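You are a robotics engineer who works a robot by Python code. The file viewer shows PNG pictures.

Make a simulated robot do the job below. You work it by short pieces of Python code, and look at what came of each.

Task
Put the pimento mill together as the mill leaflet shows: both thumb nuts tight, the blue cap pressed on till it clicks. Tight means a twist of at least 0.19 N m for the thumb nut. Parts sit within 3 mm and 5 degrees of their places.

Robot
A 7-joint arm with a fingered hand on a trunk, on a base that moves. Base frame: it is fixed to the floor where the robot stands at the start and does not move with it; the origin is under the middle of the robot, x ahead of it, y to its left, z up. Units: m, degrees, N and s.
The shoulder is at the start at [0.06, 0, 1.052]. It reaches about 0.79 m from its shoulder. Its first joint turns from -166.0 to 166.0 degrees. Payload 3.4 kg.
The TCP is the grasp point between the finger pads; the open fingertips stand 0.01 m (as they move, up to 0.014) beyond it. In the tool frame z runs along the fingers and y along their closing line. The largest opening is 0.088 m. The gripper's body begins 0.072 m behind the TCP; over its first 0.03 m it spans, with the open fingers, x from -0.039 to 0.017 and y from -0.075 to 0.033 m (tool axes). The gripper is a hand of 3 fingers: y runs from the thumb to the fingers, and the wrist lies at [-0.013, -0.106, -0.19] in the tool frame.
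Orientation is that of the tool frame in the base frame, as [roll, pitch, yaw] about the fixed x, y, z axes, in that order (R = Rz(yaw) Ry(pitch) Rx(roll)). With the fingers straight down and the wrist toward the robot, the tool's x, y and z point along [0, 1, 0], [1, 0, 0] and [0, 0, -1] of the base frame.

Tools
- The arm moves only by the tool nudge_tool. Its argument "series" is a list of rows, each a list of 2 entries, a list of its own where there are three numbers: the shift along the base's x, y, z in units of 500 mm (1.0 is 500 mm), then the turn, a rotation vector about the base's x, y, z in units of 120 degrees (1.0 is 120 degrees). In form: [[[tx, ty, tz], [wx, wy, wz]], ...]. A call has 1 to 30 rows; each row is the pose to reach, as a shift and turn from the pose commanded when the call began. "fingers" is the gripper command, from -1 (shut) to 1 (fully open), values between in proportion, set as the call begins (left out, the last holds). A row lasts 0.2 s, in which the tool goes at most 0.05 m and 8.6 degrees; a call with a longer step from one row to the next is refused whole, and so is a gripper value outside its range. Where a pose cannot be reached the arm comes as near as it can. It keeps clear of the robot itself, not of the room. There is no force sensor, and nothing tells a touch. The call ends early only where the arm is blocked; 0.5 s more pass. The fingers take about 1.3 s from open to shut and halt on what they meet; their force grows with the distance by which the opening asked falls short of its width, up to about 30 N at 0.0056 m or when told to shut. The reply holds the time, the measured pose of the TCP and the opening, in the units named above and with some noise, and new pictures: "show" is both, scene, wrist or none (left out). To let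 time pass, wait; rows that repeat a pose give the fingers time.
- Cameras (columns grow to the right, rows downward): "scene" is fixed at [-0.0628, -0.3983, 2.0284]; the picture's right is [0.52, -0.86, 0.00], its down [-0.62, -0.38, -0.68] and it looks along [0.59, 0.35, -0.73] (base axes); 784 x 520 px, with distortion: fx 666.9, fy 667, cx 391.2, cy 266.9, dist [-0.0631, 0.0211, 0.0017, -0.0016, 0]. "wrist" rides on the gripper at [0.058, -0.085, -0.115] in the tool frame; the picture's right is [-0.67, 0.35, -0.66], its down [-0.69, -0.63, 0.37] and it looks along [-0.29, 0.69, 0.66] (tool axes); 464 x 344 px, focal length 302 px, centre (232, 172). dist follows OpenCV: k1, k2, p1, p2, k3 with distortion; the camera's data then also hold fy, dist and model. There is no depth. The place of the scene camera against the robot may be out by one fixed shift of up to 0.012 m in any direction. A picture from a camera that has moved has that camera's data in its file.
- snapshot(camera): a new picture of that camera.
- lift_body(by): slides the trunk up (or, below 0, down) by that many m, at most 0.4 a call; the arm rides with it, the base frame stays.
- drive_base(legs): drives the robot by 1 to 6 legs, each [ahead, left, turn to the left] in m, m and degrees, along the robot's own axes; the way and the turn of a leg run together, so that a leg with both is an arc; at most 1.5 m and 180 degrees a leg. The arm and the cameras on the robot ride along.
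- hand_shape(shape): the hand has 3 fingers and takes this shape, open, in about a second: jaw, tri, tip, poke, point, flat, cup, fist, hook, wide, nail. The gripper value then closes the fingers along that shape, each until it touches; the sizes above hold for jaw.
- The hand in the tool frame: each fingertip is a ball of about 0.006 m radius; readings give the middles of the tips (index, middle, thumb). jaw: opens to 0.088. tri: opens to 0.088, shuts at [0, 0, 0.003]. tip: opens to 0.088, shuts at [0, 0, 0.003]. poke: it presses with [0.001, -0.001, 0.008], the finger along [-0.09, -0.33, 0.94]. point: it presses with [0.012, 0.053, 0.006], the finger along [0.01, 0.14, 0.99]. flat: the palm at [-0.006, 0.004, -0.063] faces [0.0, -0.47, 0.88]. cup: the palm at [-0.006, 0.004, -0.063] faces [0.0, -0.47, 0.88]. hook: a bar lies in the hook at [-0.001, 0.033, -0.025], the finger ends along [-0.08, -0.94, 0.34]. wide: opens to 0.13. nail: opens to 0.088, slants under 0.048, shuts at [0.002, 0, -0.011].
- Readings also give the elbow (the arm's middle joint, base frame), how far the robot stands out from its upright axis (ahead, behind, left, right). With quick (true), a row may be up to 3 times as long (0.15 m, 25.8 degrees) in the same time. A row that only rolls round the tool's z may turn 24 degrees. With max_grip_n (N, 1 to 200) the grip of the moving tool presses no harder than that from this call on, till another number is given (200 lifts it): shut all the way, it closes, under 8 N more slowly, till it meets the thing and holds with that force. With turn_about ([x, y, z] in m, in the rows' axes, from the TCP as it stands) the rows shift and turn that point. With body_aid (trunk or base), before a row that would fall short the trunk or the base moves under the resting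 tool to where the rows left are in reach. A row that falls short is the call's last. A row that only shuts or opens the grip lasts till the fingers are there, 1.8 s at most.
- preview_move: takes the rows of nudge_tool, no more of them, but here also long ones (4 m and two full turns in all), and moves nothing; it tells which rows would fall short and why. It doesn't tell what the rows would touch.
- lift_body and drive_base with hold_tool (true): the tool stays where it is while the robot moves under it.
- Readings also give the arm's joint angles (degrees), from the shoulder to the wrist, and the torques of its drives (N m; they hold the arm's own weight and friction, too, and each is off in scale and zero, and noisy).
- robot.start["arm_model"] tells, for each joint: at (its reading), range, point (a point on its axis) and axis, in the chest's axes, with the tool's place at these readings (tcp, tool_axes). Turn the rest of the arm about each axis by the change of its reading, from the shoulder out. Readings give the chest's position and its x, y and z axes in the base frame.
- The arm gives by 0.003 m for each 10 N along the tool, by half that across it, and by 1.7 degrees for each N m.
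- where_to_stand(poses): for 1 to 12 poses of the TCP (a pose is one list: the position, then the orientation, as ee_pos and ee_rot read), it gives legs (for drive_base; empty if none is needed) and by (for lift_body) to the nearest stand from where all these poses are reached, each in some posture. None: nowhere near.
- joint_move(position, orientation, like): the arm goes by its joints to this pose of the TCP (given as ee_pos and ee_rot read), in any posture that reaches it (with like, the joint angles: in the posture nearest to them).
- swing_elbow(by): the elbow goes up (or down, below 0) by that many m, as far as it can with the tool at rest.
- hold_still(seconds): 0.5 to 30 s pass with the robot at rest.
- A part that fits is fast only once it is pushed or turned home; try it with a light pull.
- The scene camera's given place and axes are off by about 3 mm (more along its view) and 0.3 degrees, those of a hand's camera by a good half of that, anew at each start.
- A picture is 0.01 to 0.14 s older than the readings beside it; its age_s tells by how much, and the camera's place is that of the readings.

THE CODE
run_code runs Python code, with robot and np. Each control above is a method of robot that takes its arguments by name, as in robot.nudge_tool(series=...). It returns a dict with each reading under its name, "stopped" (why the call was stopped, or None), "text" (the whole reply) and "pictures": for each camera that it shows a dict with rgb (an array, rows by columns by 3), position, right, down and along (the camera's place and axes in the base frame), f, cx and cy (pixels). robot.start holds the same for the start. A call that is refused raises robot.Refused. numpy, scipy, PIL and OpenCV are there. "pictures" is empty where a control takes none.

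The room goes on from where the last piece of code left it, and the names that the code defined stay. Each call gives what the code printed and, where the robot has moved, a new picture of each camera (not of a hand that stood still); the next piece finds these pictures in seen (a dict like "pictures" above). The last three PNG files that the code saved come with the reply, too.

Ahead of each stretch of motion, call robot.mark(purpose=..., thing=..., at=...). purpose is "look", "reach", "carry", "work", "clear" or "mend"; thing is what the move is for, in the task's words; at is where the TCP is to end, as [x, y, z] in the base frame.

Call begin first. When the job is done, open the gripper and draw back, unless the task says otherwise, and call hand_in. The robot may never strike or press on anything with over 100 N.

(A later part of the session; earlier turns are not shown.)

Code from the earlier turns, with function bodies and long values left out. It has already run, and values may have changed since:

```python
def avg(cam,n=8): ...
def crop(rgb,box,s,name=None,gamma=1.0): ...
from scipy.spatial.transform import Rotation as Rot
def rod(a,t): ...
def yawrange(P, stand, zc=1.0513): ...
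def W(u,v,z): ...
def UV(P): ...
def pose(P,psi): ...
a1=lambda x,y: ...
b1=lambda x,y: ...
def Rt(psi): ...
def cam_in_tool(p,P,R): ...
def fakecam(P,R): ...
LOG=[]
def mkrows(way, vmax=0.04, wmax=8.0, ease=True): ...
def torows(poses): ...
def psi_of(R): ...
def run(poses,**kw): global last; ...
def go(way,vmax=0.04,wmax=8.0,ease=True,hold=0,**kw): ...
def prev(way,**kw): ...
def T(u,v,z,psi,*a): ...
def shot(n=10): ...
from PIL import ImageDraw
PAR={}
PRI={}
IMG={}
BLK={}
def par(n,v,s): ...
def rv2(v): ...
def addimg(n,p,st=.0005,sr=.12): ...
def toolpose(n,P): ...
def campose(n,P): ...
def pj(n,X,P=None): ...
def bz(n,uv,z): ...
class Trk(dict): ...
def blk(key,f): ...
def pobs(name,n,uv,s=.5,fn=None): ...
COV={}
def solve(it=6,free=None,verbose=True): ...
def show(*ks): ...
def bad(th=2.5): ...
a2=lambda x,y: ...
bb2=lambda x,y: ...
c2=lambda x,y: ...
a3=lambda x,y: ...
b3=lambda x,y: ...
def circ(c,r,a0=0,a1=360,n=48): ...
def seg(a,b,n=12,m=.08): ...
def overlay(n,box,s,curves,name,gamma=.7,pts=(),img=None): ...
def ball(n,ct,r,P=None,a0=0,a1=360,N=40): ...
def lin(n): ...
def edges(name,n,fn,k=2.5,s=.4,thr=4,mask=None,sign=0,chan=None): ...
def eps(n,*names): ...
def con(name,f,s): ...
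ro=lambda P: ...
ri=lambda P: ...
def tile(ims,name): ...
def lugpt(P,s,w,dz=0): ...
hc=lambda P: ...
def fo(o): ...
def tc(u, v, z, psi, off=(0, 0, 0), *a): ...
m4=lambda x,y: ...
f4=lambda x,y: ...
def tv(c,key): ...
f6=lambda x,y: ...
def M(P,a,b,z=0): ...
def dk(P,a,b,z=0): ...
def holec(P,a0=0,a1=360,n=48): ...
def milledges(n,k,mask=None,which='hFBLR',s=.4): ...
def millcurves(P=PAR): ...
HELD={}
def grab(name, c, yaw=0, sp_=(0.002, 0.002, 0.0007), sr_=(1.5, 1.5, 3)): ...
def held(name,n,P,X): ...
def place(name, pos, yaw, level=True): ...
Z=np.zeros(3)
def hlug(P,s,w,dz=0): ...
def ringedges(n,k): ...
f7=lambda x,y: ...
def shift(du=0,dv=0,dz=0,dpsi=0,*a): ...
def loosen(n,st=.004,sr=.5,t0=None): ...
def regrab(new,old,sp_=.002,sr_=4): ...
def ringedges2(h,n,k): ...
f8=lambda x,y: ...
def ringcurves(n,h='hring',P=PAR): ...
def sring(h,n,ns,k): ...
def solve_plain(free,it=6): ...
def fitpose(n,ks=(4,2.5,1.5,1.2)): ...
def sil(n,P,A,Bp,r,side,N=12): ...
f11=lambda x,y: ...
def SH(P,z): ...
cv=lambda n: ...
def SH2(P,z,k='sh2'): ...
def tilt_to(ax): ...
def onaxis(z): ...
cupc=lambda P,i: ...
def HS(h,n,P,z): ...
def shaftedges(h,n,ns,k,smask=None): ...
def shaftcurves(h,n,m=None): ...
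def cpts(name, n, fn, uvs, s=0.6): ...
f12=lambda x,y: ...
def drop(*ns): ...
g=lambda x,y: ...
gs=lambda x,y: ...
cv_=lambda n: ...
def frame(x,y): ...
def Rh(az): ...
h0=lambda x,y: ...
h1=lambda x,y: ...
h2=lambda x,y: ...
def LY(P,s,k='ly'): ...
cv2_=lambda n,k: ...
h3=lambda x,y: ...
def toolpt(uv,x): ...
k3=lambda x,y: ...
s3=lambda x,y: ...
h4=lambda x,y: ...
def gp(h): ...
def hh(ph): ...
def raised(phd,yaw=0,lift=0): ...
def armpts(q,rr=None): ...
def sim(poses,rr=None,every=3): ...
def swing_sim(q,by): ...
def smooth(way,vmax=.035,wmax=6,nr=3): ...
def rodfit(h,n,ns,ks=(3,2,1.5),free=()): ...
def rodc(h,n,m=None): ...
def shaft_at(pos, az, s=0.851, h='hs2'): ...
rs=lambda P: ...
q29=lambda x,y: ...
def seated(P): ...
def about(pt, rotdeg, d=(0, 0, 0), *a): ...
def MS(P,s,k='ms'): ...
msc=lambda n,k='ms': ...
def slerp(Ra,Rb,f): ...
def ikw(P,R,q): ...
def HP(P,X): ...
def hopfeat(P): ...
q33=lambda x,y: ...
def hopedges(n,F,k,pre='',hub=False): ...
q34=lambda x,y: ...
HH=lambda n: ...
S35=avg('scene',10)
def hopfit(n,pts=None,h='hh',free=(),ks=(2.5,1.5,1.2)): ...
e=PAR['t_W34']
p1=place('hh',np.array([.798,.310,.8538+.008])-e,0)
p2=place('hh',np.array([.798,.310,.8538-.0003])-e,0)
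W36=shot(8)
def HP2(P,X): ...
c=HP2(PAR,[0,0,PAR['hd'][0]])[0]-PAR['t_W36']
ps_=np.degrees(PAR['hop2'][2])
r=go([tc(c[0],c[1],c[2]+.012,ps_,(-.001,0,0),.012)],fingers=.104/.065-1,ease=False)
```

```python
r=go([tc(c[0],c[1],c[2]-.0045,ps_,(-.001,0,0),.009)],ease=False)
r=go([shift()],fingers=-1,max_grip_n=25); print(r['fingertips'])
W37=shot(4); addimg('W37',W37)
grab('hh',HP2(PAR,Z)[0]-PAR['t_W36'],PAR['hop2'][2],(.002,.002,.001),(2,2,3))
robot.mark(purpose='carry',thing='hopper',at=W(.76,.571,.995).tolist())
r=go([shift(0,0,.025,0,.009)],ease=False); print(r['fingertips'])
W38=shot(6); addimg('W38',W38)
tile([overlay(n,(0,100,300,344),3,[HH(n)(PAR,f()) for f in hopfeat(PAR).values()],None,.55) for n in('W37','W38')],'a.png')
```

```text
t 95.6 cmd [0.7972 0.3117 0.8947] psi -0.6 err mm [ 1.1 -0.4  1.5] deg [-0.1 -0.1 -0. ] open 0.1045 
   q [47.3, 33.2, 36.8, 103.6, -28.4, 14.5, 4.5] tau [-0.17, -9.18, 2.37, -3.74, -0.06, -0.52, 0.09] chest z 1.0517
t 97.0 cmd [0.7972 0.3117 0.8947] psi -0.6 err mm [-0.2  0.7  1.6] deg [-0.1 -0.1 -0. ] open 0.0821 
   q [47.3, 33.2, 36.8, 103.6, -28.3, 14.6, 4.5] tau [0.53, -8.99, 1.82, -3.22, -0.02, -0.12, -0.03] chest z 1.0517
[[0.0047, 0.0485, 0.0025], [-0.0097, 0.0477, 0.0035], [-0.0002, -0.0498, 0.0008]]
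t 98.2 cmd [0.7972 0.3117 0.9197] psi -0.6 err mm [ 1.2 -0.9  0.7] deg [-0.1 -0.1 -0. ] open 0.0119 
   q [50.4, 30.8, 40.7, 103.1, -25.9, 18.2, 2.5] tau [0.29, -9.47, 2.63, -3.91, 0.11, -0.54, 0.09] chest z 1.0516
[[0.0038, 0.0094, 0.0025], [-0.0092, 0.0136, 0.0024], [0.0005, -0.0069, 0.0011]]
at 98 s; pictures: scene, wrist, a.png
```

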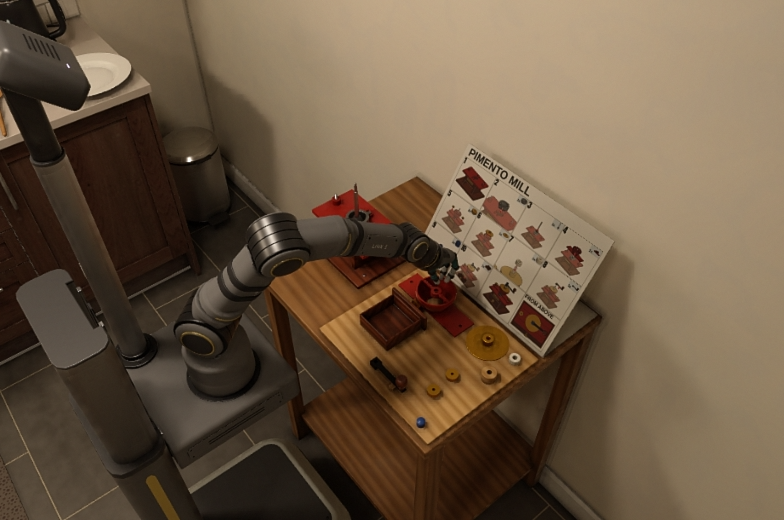

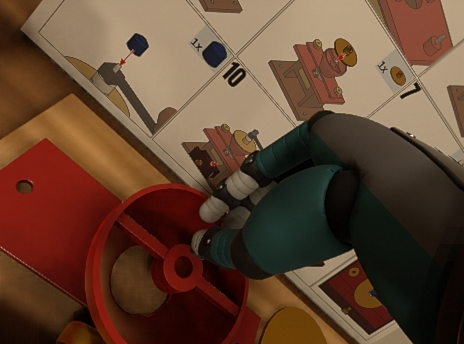

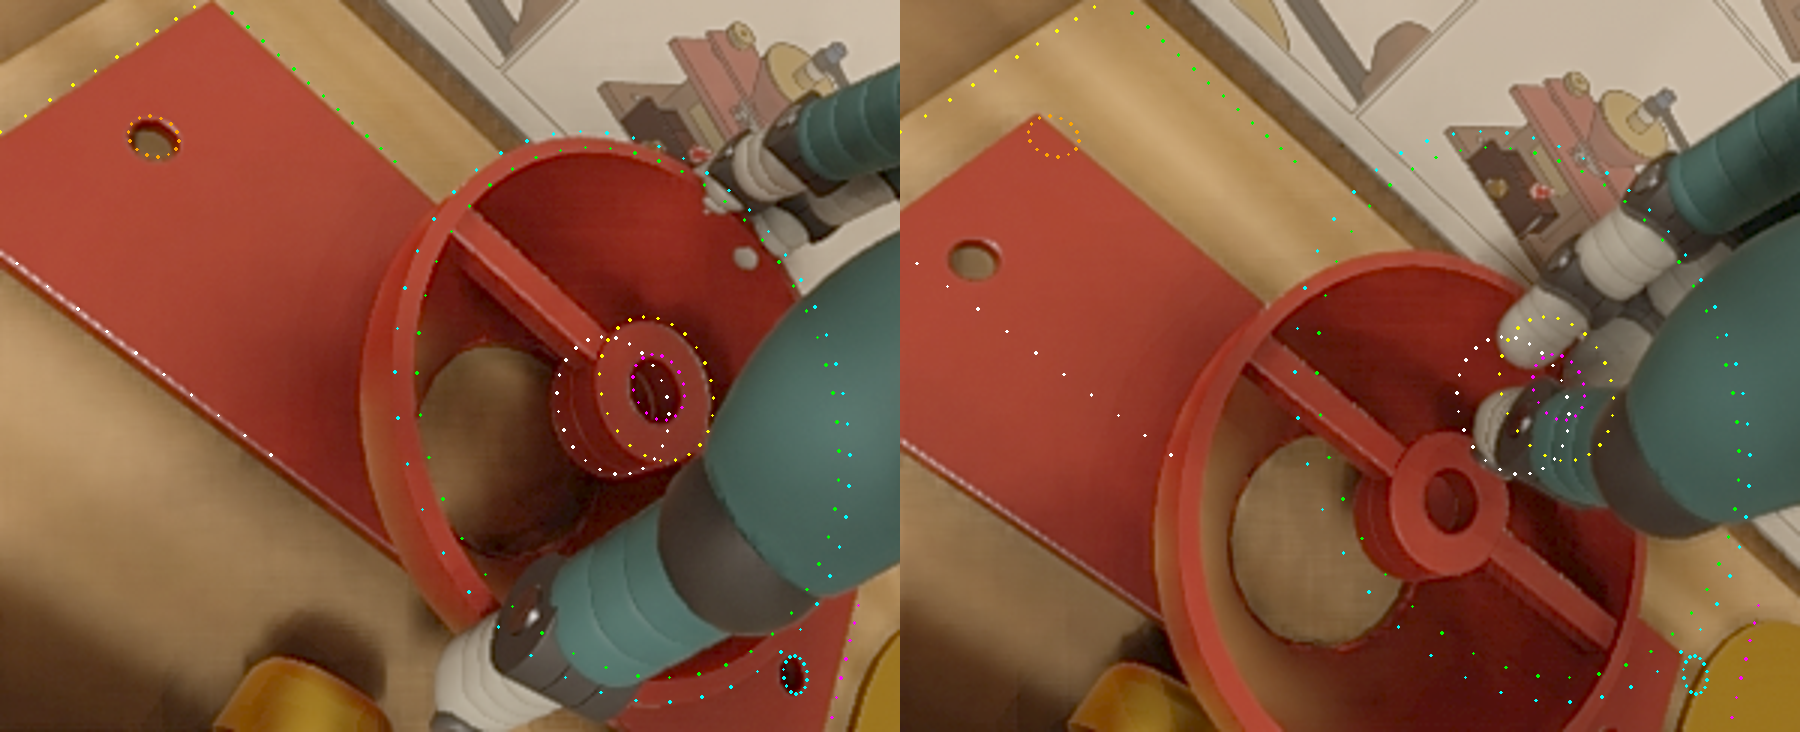

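```python
for nm,uv,x in[('th tip',(161,333),0),('th ip',(181,313),0),('th mp',(243,279),0),('i tip',(240,163),.0047),('i dip',(247,151),.005),('i pip',(265,140),.006)]: print(nm,toolpt(uv,x))
tp=LOG[-2]['r']['fingertips']
overlay('W37',(130,120,300,344),6,[ball('W37',t,.006) for t in tp],'a.png',.5)
for e in LOG[-9:]: print(e['r']['time_s'],e['r']['opening'],e['r']['joint torques'])
```

```text
th tip [  0.  -51.7   0.2]
th ip [  0.  -44.2  -7.4]
th mp [  0.  -34.1 -37.5]
i tip [ 4.7 49.   0.2]
i dip [ 5.  60.2 -1.2]
i pip [  6.   57.5 -18.8]
87.5 0.0165 [0.49, -10.45, 1.69, -4.23, -0.12, -0.65, 0.05]
88.6 0.0136 [0.64, -10.6, 3.56, -5.99, 0.09, -0.82, 0.02]
90.1 0.0136 [-0.25, -11.87, 1.23, -5.28, -0.12, -0.84, 0.08]
91.3 0.0295 [0.23, -10.05, 1.29, -4.25, -0.02, -0.42, 0.06]
92.5 0.0307 [0.14, -8.26, 2.31, -4.47, 0.02, -0.51, 0.06]
94.6 0.1069 [0.1, -9.63, 2.43, -4.12, 0.05, -0.52, 0.06]
95.6 0.1045 [-0.17, -9.18, 2.37, -3.74, -0.06, -0.52, 0.09]
97.0 0.0821 [0.53, -8.99, 1.82, -3.22, -0.02, -0.12, -0.03]
98.2 0.0119 [0.29, -9.47, 2.63, -3.91, 0.11, -0.54, 0.09]
at 98 s; pictures: a.png
```

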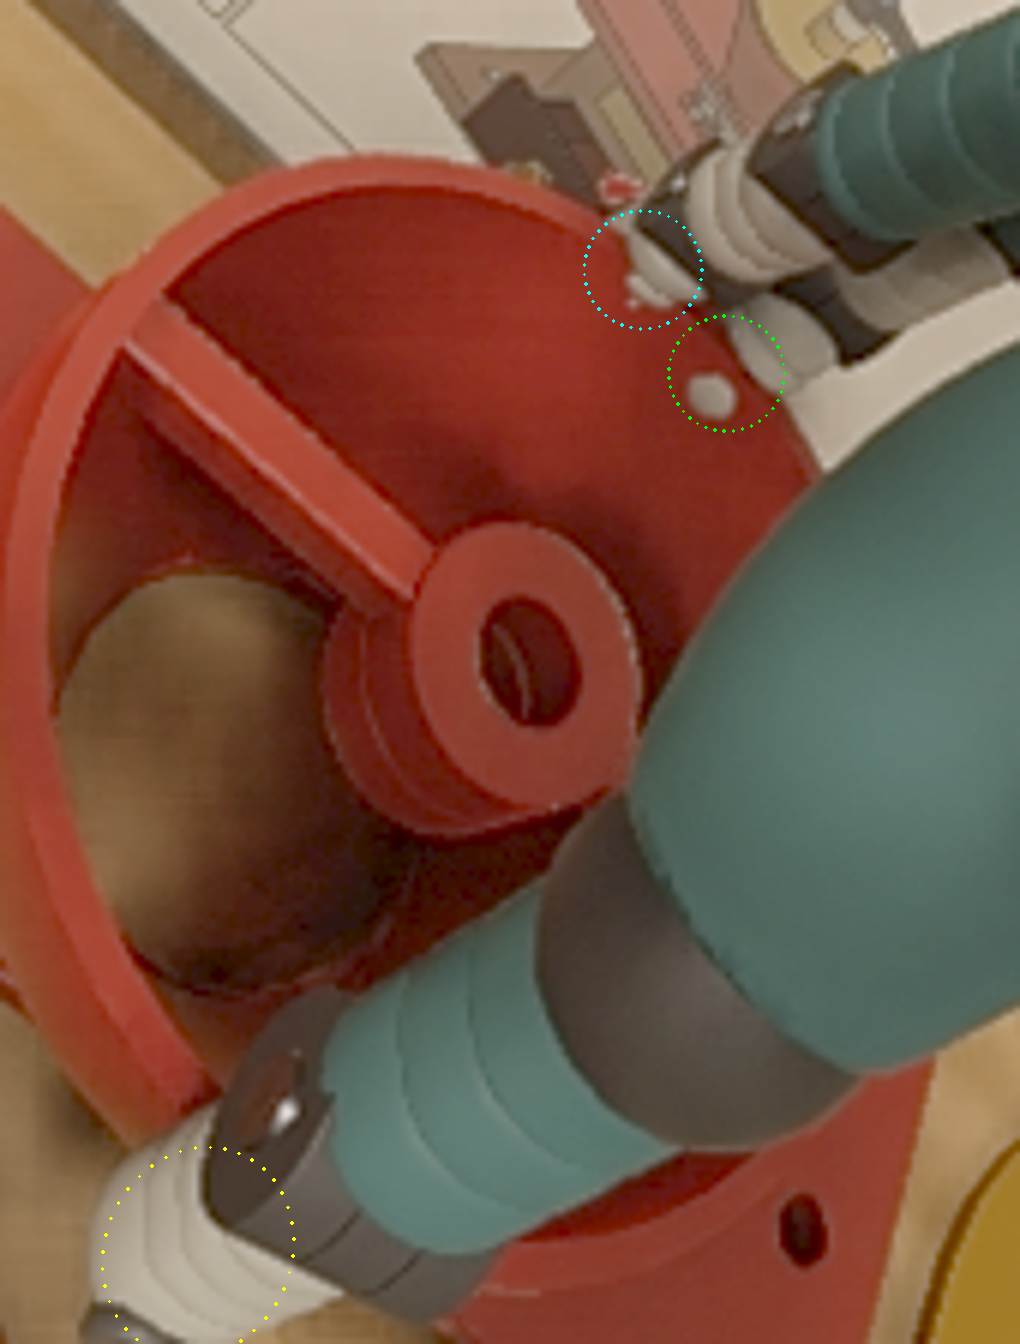

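```python
import inspect
p=shot(8); addimg('W39',p); crop(p['rgb'],(0,0,464,344),2,'w.png',.8)
s=avg('scene',8); crop(s['rgb'],(0,0,784,520),1.5,'s.png',.9)
print(LOG[-1]['r']['text'])
print({k:np.round(v,4) for k,v in PAR.items() if k in('hd','hop','hop2','stud','mt','mr')})
print(list(IMG.keys()))
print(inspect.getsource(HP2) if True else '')
```

```text
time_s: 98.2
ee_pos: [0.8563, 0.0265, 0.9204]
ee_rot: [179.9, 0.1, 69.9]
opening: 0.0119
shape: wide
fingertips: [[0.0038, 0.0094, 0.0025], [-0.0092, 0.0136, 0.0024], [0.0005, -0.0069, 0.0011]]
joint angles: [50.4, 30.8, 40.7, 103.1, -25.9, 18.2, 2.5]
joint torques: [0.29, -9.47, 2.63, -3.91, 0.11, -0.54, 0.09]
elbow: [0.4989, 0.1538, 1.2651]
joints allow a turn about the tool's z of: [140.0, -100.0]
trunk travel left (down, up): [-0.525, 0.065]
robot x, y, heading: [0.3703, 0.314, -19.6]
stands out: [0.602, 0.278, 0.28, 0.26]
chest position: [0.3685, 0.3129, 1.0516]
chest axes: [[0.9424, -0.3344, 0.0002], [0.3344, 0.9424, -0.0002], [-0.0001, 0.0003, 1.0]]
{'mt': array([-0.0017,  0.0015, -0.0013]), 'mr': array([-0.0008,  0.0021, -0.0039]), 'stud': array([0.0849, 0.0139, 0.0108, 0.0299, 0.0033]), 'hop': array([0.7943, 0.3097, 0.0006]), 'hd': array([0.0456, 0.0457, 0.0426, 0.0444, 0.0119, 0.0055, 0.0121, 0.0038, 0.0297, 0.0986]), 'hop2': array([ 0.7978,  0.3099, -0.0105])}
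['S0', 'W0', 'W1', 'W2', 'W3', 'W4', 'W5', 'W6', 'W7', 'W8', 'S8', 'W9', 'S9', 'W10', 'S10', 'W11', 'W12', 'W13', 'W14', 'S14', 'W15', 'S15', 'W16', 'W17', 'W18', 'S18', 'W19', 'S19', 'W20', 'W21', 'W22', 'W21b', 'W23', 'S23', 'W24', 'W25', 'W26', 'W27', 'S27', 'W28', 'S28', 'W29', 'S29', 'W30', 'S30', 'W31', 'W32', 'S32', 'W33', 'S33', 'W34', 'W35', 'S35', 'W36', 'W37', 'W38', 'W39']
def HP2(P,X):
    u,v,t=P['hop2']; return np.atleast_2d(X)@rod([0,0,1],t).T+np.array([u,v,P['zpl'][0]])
at 98 s; pictures: w.png, s.png
```

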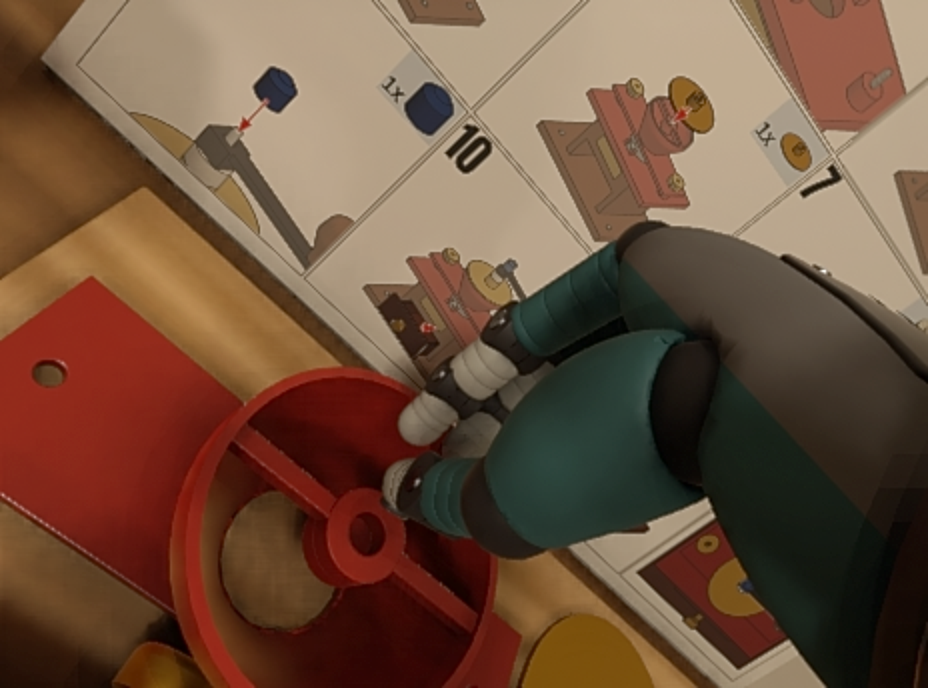

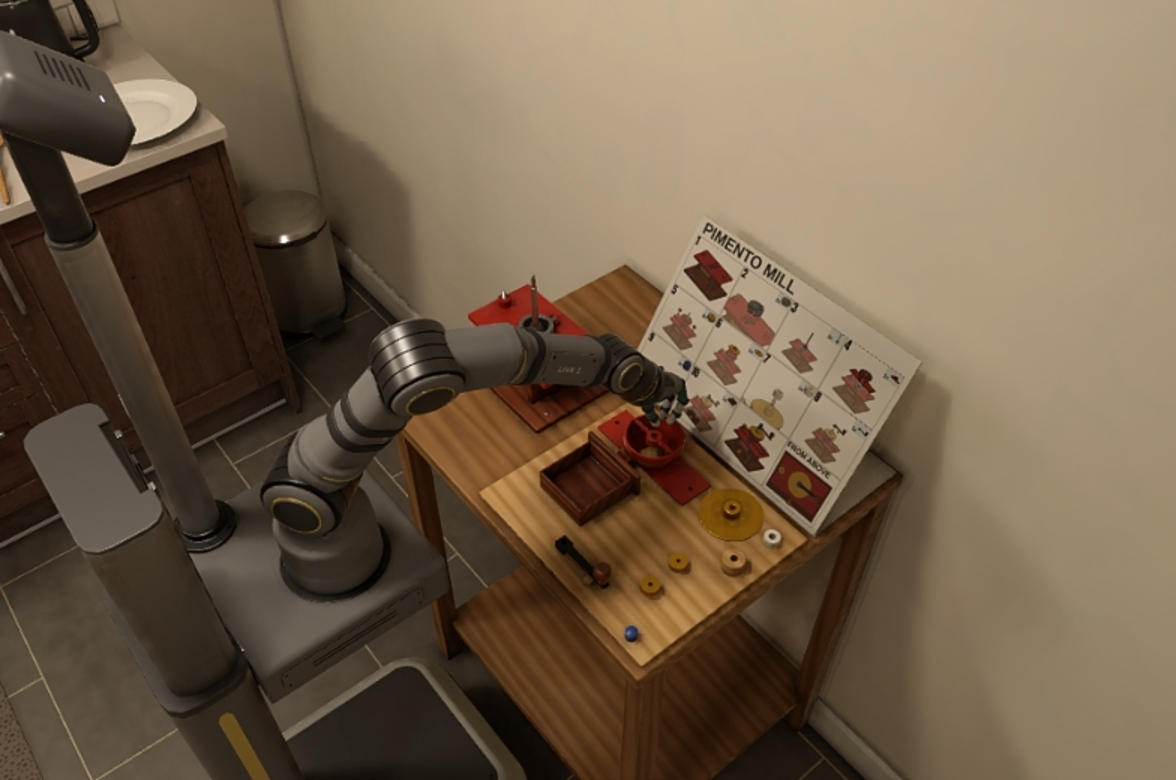

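```python
for i,l in enumerate(LOG):
    r=l['r']
    if i>=len(LOG)-45: print(i,r['time_s'],UV(l['P']).round(4),'%.0f'%psi_of(l['R']),r.get('shape'),r['opening'],(np.array(r['fingertips'])*1000).round(1).tolist())
print({n:IMG[n].get('log') for n in IMG if n[0]=='W'})
print(PAR['zpl'])
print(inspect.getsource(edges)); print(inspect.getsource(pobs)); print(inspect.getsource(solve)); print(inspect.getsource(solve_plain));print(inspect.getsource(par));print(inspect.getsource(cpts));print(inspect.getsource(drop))
```

```text
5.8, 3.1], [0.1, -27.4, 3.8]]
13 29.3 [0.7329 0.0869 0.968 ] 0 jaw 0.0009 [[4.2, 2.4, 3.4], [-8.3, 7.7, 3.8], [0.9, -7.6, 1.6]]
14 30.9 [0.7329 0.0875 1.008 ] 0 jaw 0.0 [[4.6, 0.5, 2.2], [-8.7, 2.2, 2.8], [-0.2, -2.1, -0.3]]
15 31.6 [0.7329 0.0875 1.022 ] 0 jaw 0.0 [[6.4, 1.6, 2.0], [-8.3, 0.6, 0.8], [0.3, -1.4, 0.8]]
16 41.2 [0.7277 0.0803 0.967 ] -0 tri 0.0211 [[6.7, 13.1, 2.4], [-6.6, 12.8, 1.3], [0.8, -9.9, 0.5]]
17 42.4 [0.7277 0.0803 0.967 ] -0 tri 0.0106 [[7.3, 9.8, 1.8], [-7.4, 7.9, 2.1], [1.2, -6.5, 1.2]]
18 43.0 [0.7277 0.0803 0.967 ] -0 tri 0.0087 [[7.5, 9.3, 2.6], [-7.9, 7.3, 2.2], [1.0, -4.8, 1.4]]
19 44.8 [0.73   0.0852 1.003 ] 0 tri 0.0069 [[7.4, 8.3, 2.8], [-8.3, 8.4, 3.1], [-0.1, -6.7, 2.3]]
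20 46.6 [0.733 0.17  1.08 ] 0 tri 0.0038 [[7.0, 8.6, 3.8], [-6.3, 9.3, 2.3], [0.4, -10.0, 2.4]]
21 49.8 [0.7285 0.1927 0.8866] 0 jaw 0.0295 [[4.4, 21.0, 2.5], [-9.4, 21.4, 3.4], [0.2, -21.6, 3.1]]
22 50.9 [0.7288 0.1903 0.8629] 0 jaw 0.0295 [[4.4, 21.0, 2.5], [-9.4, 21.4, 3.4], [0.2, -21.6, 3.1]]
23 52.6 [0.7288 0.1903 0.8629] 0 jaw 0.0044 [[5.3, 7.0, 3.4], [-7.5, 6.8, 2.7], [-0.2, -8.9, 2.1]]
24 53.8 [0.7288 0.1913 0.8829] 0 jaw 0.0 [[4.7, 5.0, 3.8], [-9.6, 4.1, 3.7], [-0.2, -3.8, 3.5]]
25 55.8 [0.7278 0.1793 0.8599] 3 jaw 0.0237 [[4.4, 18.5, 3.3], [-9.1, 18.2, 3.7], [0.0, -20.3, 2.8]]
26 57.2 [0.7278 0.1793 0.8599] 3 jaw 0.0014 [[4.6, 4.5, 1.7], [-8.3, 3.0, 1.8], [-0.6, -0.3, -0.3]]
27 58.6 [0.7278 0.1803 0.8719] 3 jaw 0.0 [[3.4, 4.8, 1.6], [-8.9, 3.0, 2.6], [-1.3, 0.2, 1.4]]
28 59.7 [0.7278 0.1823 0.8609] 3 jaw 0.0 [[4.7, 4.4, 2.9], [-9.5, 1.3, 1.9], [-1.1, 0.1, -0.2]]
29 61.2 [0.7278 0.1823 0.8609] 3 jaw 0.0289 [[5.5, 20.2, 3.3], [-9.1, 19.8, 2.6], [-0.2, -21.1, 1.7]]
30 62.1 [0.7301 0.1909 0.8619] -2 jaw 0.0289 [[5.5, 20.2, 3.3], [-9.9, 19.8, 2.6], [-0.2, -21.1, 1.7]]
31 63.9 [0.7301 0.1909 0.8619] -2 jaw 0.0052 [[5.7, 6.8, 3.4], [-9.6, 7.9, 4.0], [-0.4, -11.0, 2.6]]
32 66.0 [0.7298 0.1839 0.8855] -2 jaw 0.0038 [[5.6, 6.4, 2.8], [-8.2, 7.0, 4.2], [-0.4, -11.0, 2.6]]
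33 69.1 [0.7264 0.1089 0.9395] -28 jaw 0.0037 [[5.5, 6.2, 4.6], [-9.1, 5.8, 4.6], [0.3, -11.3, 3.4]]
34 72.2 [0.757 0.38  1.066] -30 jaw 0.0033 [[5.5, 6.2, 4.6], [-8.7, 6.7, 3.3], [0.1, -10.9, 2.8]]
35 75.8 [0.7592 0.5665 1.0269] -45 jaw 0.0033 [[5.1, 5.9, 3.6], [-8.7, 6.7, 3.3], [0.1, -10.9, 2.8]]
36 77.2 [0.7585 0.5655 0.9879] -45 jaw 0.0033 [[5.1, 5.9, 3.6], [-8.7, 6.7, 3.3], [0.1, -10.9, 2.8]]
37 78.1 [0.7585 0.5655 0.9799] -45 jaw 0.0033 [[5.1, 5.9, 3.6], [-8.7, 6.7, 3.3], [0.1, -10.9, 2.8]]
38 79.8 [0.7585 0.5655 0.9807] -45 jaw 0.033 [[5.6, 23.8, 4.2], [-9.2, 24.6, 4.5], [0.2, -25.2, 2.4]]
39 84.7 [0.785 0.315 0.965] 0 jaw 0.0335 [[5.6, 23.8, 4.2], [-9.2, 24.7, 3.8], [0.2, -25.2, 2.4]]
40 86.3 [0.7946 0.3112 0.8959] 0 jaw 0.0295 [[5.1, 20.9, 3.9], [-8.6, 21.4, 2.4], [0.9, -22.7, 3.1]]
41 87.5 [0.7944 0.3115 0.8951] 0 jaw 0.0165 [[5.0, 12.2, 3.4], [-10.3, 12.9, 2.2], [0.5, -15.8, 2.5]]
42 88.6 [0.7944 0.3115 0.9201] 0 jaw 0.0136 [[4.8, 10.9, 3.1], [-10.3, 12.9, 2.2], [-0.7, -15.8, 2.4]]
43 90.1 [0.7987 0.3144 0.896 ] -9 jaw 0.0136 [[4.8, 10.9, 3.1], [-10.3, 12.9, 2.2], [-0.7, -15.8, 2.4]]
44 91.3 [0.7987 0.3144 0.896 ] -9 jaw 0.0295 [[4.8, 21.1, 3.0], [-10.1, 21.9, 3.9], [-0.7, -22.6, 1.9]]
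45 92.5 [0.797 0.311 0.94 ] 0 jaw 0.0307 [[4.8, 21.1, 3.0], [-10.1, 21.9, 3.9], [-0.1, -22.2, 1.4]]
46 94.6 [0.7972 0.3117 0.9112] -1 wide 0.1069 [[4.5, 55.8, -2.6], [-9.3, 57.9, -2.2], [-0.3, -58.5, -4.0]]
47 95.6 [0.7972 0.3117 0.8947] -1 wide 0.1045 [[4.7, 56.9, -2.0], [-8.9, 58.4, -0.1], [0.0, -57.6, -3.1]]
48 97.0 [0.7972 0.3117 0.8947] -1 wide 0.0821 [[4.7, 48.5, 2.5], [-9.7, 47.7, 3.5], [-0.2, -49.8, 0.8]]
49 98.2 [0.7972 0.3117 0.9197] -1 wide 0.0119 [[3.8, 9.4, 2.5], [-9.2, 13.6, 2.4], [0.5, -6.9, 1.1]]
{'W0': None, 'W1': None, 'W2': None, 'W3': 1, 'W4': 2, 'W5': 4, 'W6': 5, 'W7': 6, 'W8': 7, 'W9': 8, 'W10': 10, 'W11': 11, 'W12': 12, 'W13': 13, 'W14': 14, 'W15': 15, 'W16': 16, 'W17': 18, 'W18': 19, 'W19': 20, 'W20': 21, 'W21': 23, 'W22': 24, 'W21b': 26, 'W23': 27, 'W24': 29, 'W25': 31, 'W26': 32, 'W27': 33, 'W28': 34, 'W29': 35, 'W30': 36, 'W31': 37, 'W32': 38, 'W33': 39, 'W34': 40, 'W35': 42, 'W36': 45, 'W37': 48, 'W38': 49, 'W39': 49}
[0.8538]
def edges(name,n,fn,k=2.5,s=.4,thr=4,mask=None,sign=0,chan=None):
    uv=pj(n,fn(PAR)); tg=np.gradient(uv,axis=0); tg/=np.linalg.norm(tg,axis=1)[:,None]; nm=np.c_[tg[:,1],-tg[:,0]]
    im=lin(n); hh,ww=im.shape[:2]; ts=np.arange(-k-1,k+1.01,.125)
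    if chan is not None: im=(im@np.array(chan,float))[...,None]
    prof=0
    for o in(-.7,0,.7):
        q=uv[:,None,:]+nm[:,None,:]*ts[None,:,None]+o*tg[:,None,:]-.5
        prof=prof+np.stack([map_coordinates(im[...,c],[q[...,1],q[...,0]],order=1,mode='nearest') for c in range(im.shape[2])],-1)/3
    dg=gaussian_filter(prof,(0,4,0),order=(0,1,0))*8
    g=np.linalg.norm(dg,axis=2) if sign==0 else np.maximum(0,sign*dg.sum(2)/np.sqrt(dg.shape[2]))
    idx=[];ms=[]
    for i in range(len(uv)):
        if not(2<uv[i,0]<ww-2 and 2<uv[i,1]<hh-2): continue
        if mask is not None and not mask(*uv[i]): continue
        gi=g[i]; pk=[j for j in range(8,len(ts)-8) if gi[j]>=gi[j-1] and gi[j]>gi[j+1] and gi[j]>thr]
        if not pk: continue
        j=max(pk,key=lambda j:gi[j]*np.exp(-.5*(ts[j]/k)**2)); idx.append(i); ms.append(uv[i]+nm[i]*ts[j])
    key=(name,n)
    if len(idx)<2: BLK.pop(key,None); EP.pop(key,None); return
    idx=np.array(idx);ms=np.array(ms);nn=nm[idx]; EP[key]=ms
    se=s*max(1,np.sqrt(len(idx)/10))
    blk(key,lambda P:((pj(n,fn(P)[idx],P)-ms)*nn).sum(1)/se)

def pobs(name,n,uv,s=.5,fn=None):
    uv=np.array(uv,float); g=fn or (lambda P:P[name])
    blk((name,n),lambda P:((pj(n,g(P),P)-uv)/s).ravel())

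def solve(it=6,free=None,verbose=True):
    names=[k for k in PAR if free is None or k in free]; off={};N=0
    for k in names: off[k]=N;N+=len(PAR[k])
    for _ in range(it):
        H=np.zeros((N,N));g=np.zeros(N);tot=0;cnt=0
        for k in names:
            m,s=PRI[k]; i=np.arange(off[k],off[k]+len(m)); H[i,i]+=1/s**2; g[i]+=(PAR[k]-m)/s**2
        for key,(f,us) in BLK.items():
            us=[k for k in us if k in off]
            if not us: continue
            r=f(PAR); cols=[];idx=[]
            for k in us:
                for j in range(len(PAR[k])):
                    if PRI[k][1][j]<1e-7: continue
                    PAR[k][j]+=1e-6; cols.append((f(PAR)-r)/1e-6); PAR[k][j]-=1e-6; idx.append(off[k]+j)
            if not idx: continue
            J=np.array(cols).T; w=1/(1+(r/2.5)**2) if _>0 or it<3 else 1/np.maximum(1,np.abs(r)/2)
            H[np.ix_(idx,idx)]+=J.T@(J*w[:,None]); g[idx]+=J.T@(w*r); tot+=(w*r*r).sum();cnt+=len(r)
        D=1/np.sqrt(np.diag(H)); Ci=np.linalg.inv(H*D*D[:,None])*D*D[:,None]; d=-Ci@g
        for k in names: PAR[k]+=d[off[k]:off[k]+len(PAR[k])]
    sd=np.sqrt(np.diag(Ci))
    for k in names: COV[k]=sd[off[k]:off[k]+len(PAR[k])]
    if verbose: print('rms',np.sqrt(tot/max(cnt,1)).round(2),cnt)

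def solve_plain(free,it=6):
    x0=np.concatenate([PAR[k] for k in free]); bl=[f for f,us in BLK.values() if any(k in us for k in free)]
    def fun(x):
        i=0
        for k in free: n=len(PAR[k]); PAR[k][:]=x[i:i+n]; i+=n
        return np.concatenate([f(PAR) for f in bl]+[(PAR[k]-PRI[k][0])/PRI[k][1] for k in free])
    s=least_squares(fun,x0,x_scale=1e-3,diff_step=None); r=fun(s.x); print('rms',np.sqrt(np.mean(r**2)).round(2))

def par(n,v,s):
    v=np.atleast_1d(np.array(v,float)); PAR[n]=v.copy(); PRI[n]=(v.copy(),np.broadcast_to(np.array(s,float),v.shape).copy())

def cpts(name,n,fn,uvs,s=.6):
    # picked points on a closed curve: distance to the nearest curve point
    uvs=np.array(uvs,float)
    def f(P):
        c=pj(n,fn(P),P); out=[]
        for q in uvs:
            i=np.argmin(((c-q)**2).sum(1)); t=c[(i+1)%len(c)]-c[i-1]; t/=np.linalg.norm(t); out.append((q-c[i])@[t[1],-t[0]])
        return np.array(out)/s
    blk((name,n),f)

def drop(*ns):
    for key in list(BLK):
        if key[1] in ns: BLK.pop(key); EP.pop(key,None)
at 98 s; pictures: none, as the robot has not moved
```

```python
def grid(n,box,s,name=None,gamma=.7,step=10):
    im=crop(IMG[n]['rgb'],box,s,None,gamma); d=ImageDraw.Draw(im)
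    for x in range((box[0]//step+1)*step,box[2],step): d.line([(x-box[0])*s,0,(x-box[0])*s,6],fill='yellow'); d.text(((x-box[0])*s-8,8),str(x),fill='yellow') if x%(2*step)==0 else None
    for y in range((box[1]//step+1)*step,box[3],step): d.line([0,(y-box[1])*s,6,(y-box[1])*s],fill='yellow'); d.text((8,(y-box[1])*s-5),str(y),fill='yellow') if y%(2*step)==0 else None
    if name: im.save(name)
    return im
grid('W34',(130,80,400,344),4,'a.png'); grid('W35',(130,80,400,344),4,'b.png')
```

```text
at 98 s; pictures: a.png, b.png
```

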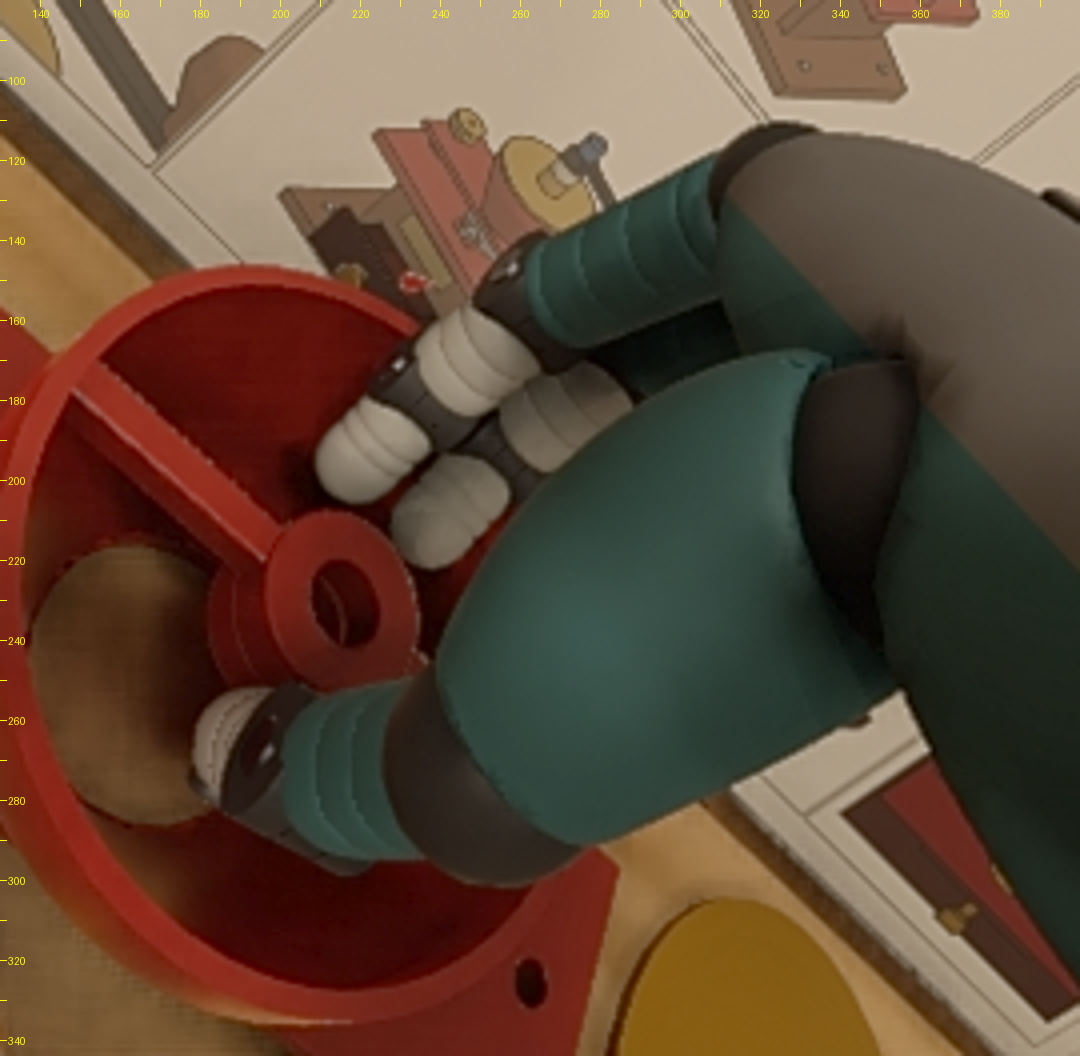

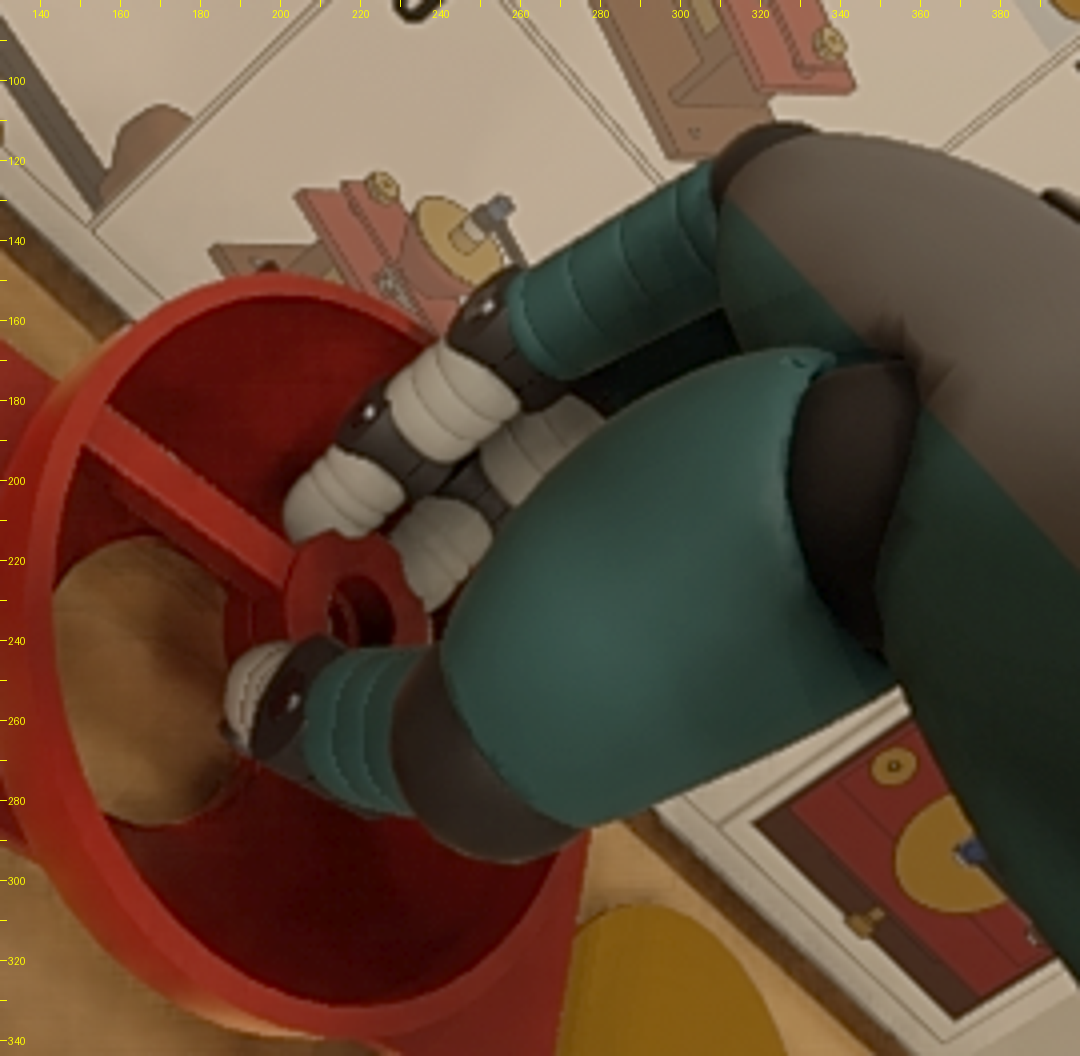

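```python
for nm,uv,x in [('i tip',(219,195),.005),('i DIP',(237,181),.005),('i PIP',(265,158),.005),('i PIP cap',(258,147),.013),('i DIP cap',(230,171),.012),('t tip',(190,263),0),('t IP',(203,272),0),('t IP cap',(197,267),.008),('t MP',(252,272),0)]:
    print('open29',nm,toolpt(uv,x))
for nm,uv,x in [('i tip',(212,207),.005),('i DIP',(230,192),.005),('i PIP',(259,166),.005),('i PIP cap',(252,156),.013),('i DIP cap',(222,183),.012),('t tip',(198,250),0),('t IP',(209,260),0),('t IP cap',(203,256),.008),('t MP',(254,266),0)]:
    print('grip',nm,toolpt(uv,x))
par('hop3',[.790,.3099,0],[.01,.01,.1])
def HP3(P,X):
    u,v,t=P['hop3']; return np.atleast_2d(X)@rod([0,0,1],t).T+np.array([u,v,P['zpl'][0]])
print(bz('W39',(183,267),.8982),bz('W39',(25,187),.8538))
pobs('hub','W39',(183,265),1,lambda P:HP3(P,[0,0,P['hd'][3]])); pobs('hL','W39',(25,186.5),1,lambda P:HP3(P,[0,P['stud'][0],0]))
solve_plain(['hop3']); show('hop3') if False else print(PAR['hop3'])
hf=hopfeat(PAR); overlay('W39',(0,120,300,344),3.5,[HP3(PAR,f()) for f in hf.values()],'a.png')
```

```text
open29 i tip [ 5.  22.1  4. ]
open29 i DIP [ 5.  27.3 -8.4]
open29 i PIP [  5.   36.4 -25.8]
open29 i PIP cap [ 13.   34.3 -28.8]
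open29 i DIP cap [12.  27.5 -9.8]
open29 t tip [  0.  -18.7   6.7]
open29 t IP [  0.  -26.3  -9.1]
open29 t IP cap [  8.  -31.2 -18.1]
open29 t MP [  0.  -31.9 -41. ]
grip i tip [ 5.  12.9  4.4]
grip i DIP [ 5.  19.3 -6.9]
grip i PIP [  5.   31.  -23.5]
grip i PIP cap [ 13.   27.7 -27.3]
grip i DIP cap [12.  18.6 -8.3]
grip t tip [ -0.  -11.4   5.6]
grip t IP [  0.  -20.4  -9.3]
grip t IP cap [  8.  -26.2 -18.5]
grip t MP [  0.  -29.5 -40.9]
[0.782  0.3076 0.8982] [0.7831 0.3914 0.8538]
rms 0.75
[ 0.7831  0.3073 -0.0043]
at 98 s; pictures: a.png
```

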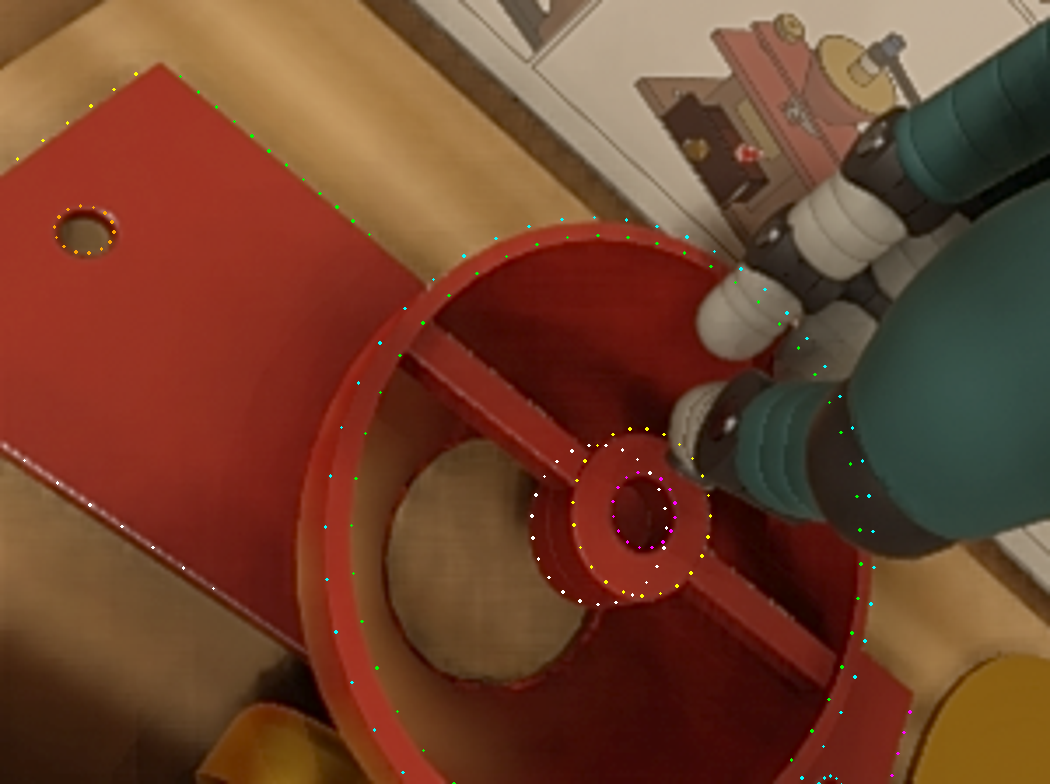

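```python
for k in (2.5,1.5,1.2):
    hopedges('W39',HP3,k,'c',hub=True); edges('chubo','W39',lambda P:HP3(P,hopfeat(P)['hubo'](100,260,14)),k=k,thr=2); solve(2,free=['hop3','t_W39','r_W39'])
print(PAR['hop3'],COV['hop3'],PAR['t_W39'],np.degrees(PAR['r_W39']))
hf=hopfeat(PAR); overlay('W39',(0,120,300,344),3.5,[HP3(PAR,f()) for f in hf.values()],'a.png')
for z in(.865,.87,.878): print(z,bz('W39',(80,321),z),bz('W39',(95,327),z),bz('W39',(58,340),z))
crop(s['rgb'],(350,260,500,360),7,'b.png',.7)
grid('W33',(0,0,464,344),2.2,'c.png',step=20)
```

```text
rms 0.49 88
rms 0.48 87
rms 0.43 87
[ 0.7826  0.3069 -0.0085] [0.0005 0.0005 0.0027] [0.     0.     0.0005] [0.0167 0.0531 0.0002]
0.865 [0.7442 0.3274 0.865 ] [0.7455 0.3195 0.865 ] [0.7336 0.3307 0.865 ]
0.87 [0.7434 0.3286 0.87  ] [0.7446 0.3209 0.87  ] [0.733  0.3318 0.87  ]
0.878 [0.742  0.3306 0.878 ] [0.7432 0.3232 0.878 ] [0.7321 0.3336 0.878 ]
at 98 s; pictures: a.png, b.png, c.png
```

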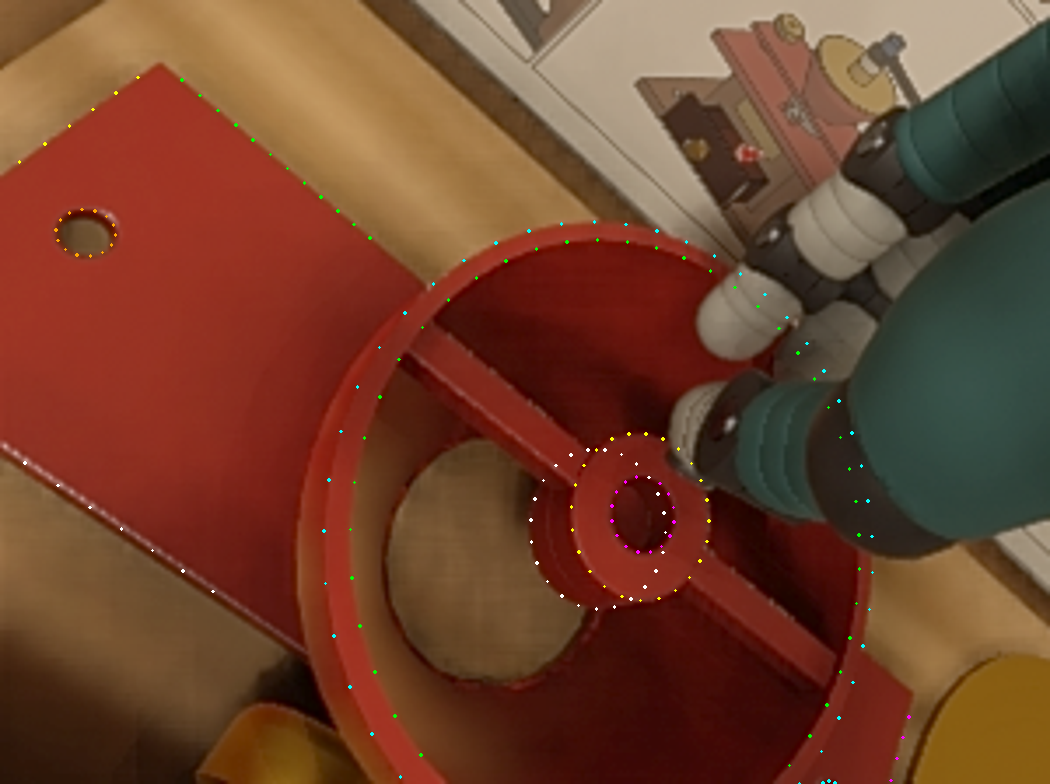

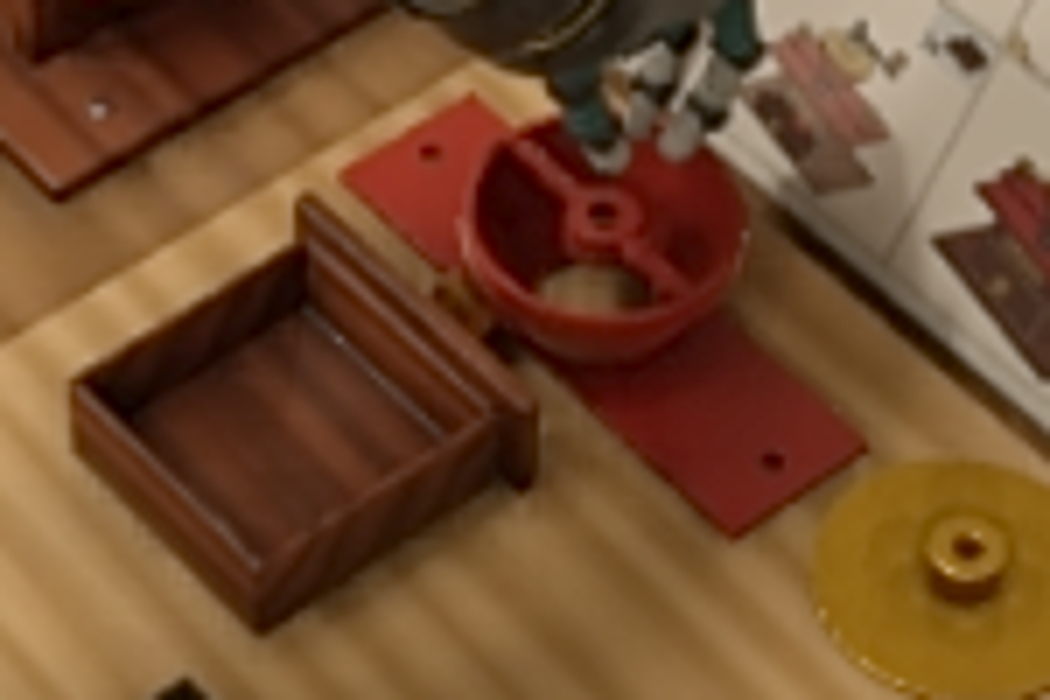

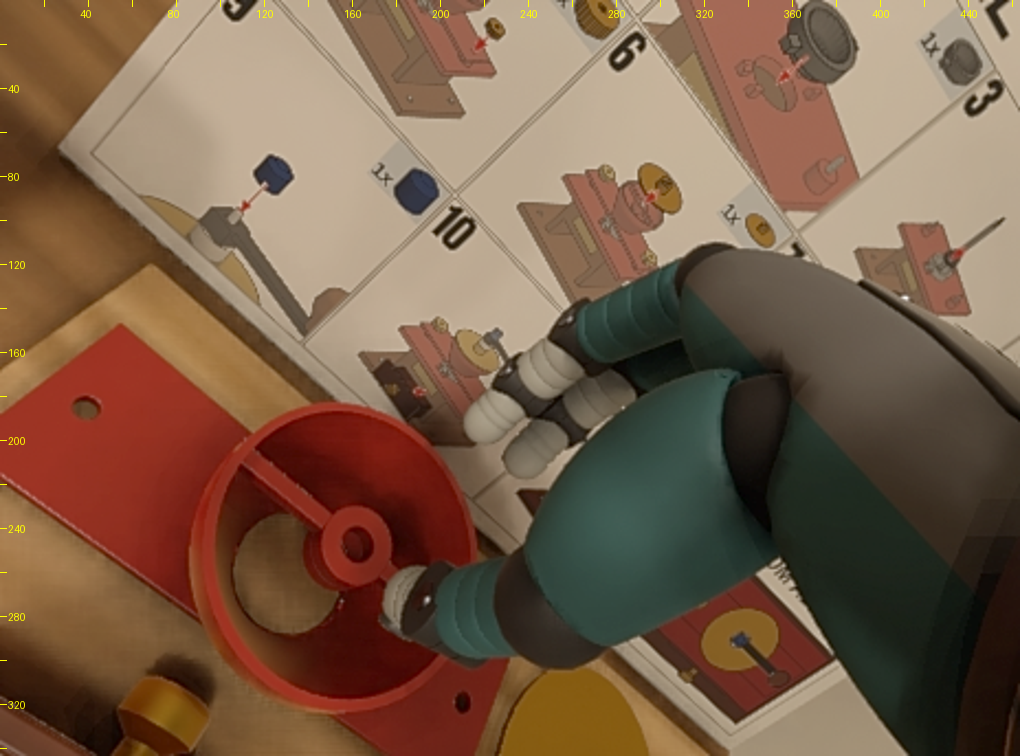

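```python
hu,hv=PAR['hop3'][:2]; off=(-.0015,.0008,-.002)
G=tc(hu,hv,.8856,-.5,off)
robot.mark(purpose='mend',thing='hopper',at=G[0].tolist())
r=robot.hand_shape(shape='jaw'); print(r['opening'],r['ee_pos'])
A=tc(hu,hv,.914,-.5,off)
poses=mkrows([A+(.004,)],.004,8,True); print(len(poses))
r=go([A+(.0045,),G+(.007,)],vmax=.007,fingers=fo(.027),max_grip_n=10)
print((np.array(r['fingertips'])*1000).round(1))
addimg('W40',shot(8))
hf=hopfeat(PAR); overlay('W40',(100,100,340,344),4,[HP3(PAR,f()) for f in hf.values()],'a.png')
```

```text
0.0815 [0.8567, 0.0261, 0.9202]
6
t 101.6 cmd [0.7818 0.3085 0.8836] psi -0.5 err mm [-0.7  0.5  0.9] deg [-0.1 -0.1 -0.1] open 0.025 
   q [48.8, 32.0, 36.2, 107.8, -27.5, 11.2, 3.3] tau [-0.3, -8.9, 2.15, -3.95, -0.03, -0.58, 0.13] chest z 1.0517
[[  5.   19.3   3.9]
 [ -8.6  19.    2.8]
 [  0.5 -20.2   2.5]]
at 102 s; pictures: scene, wrist, a.png
```

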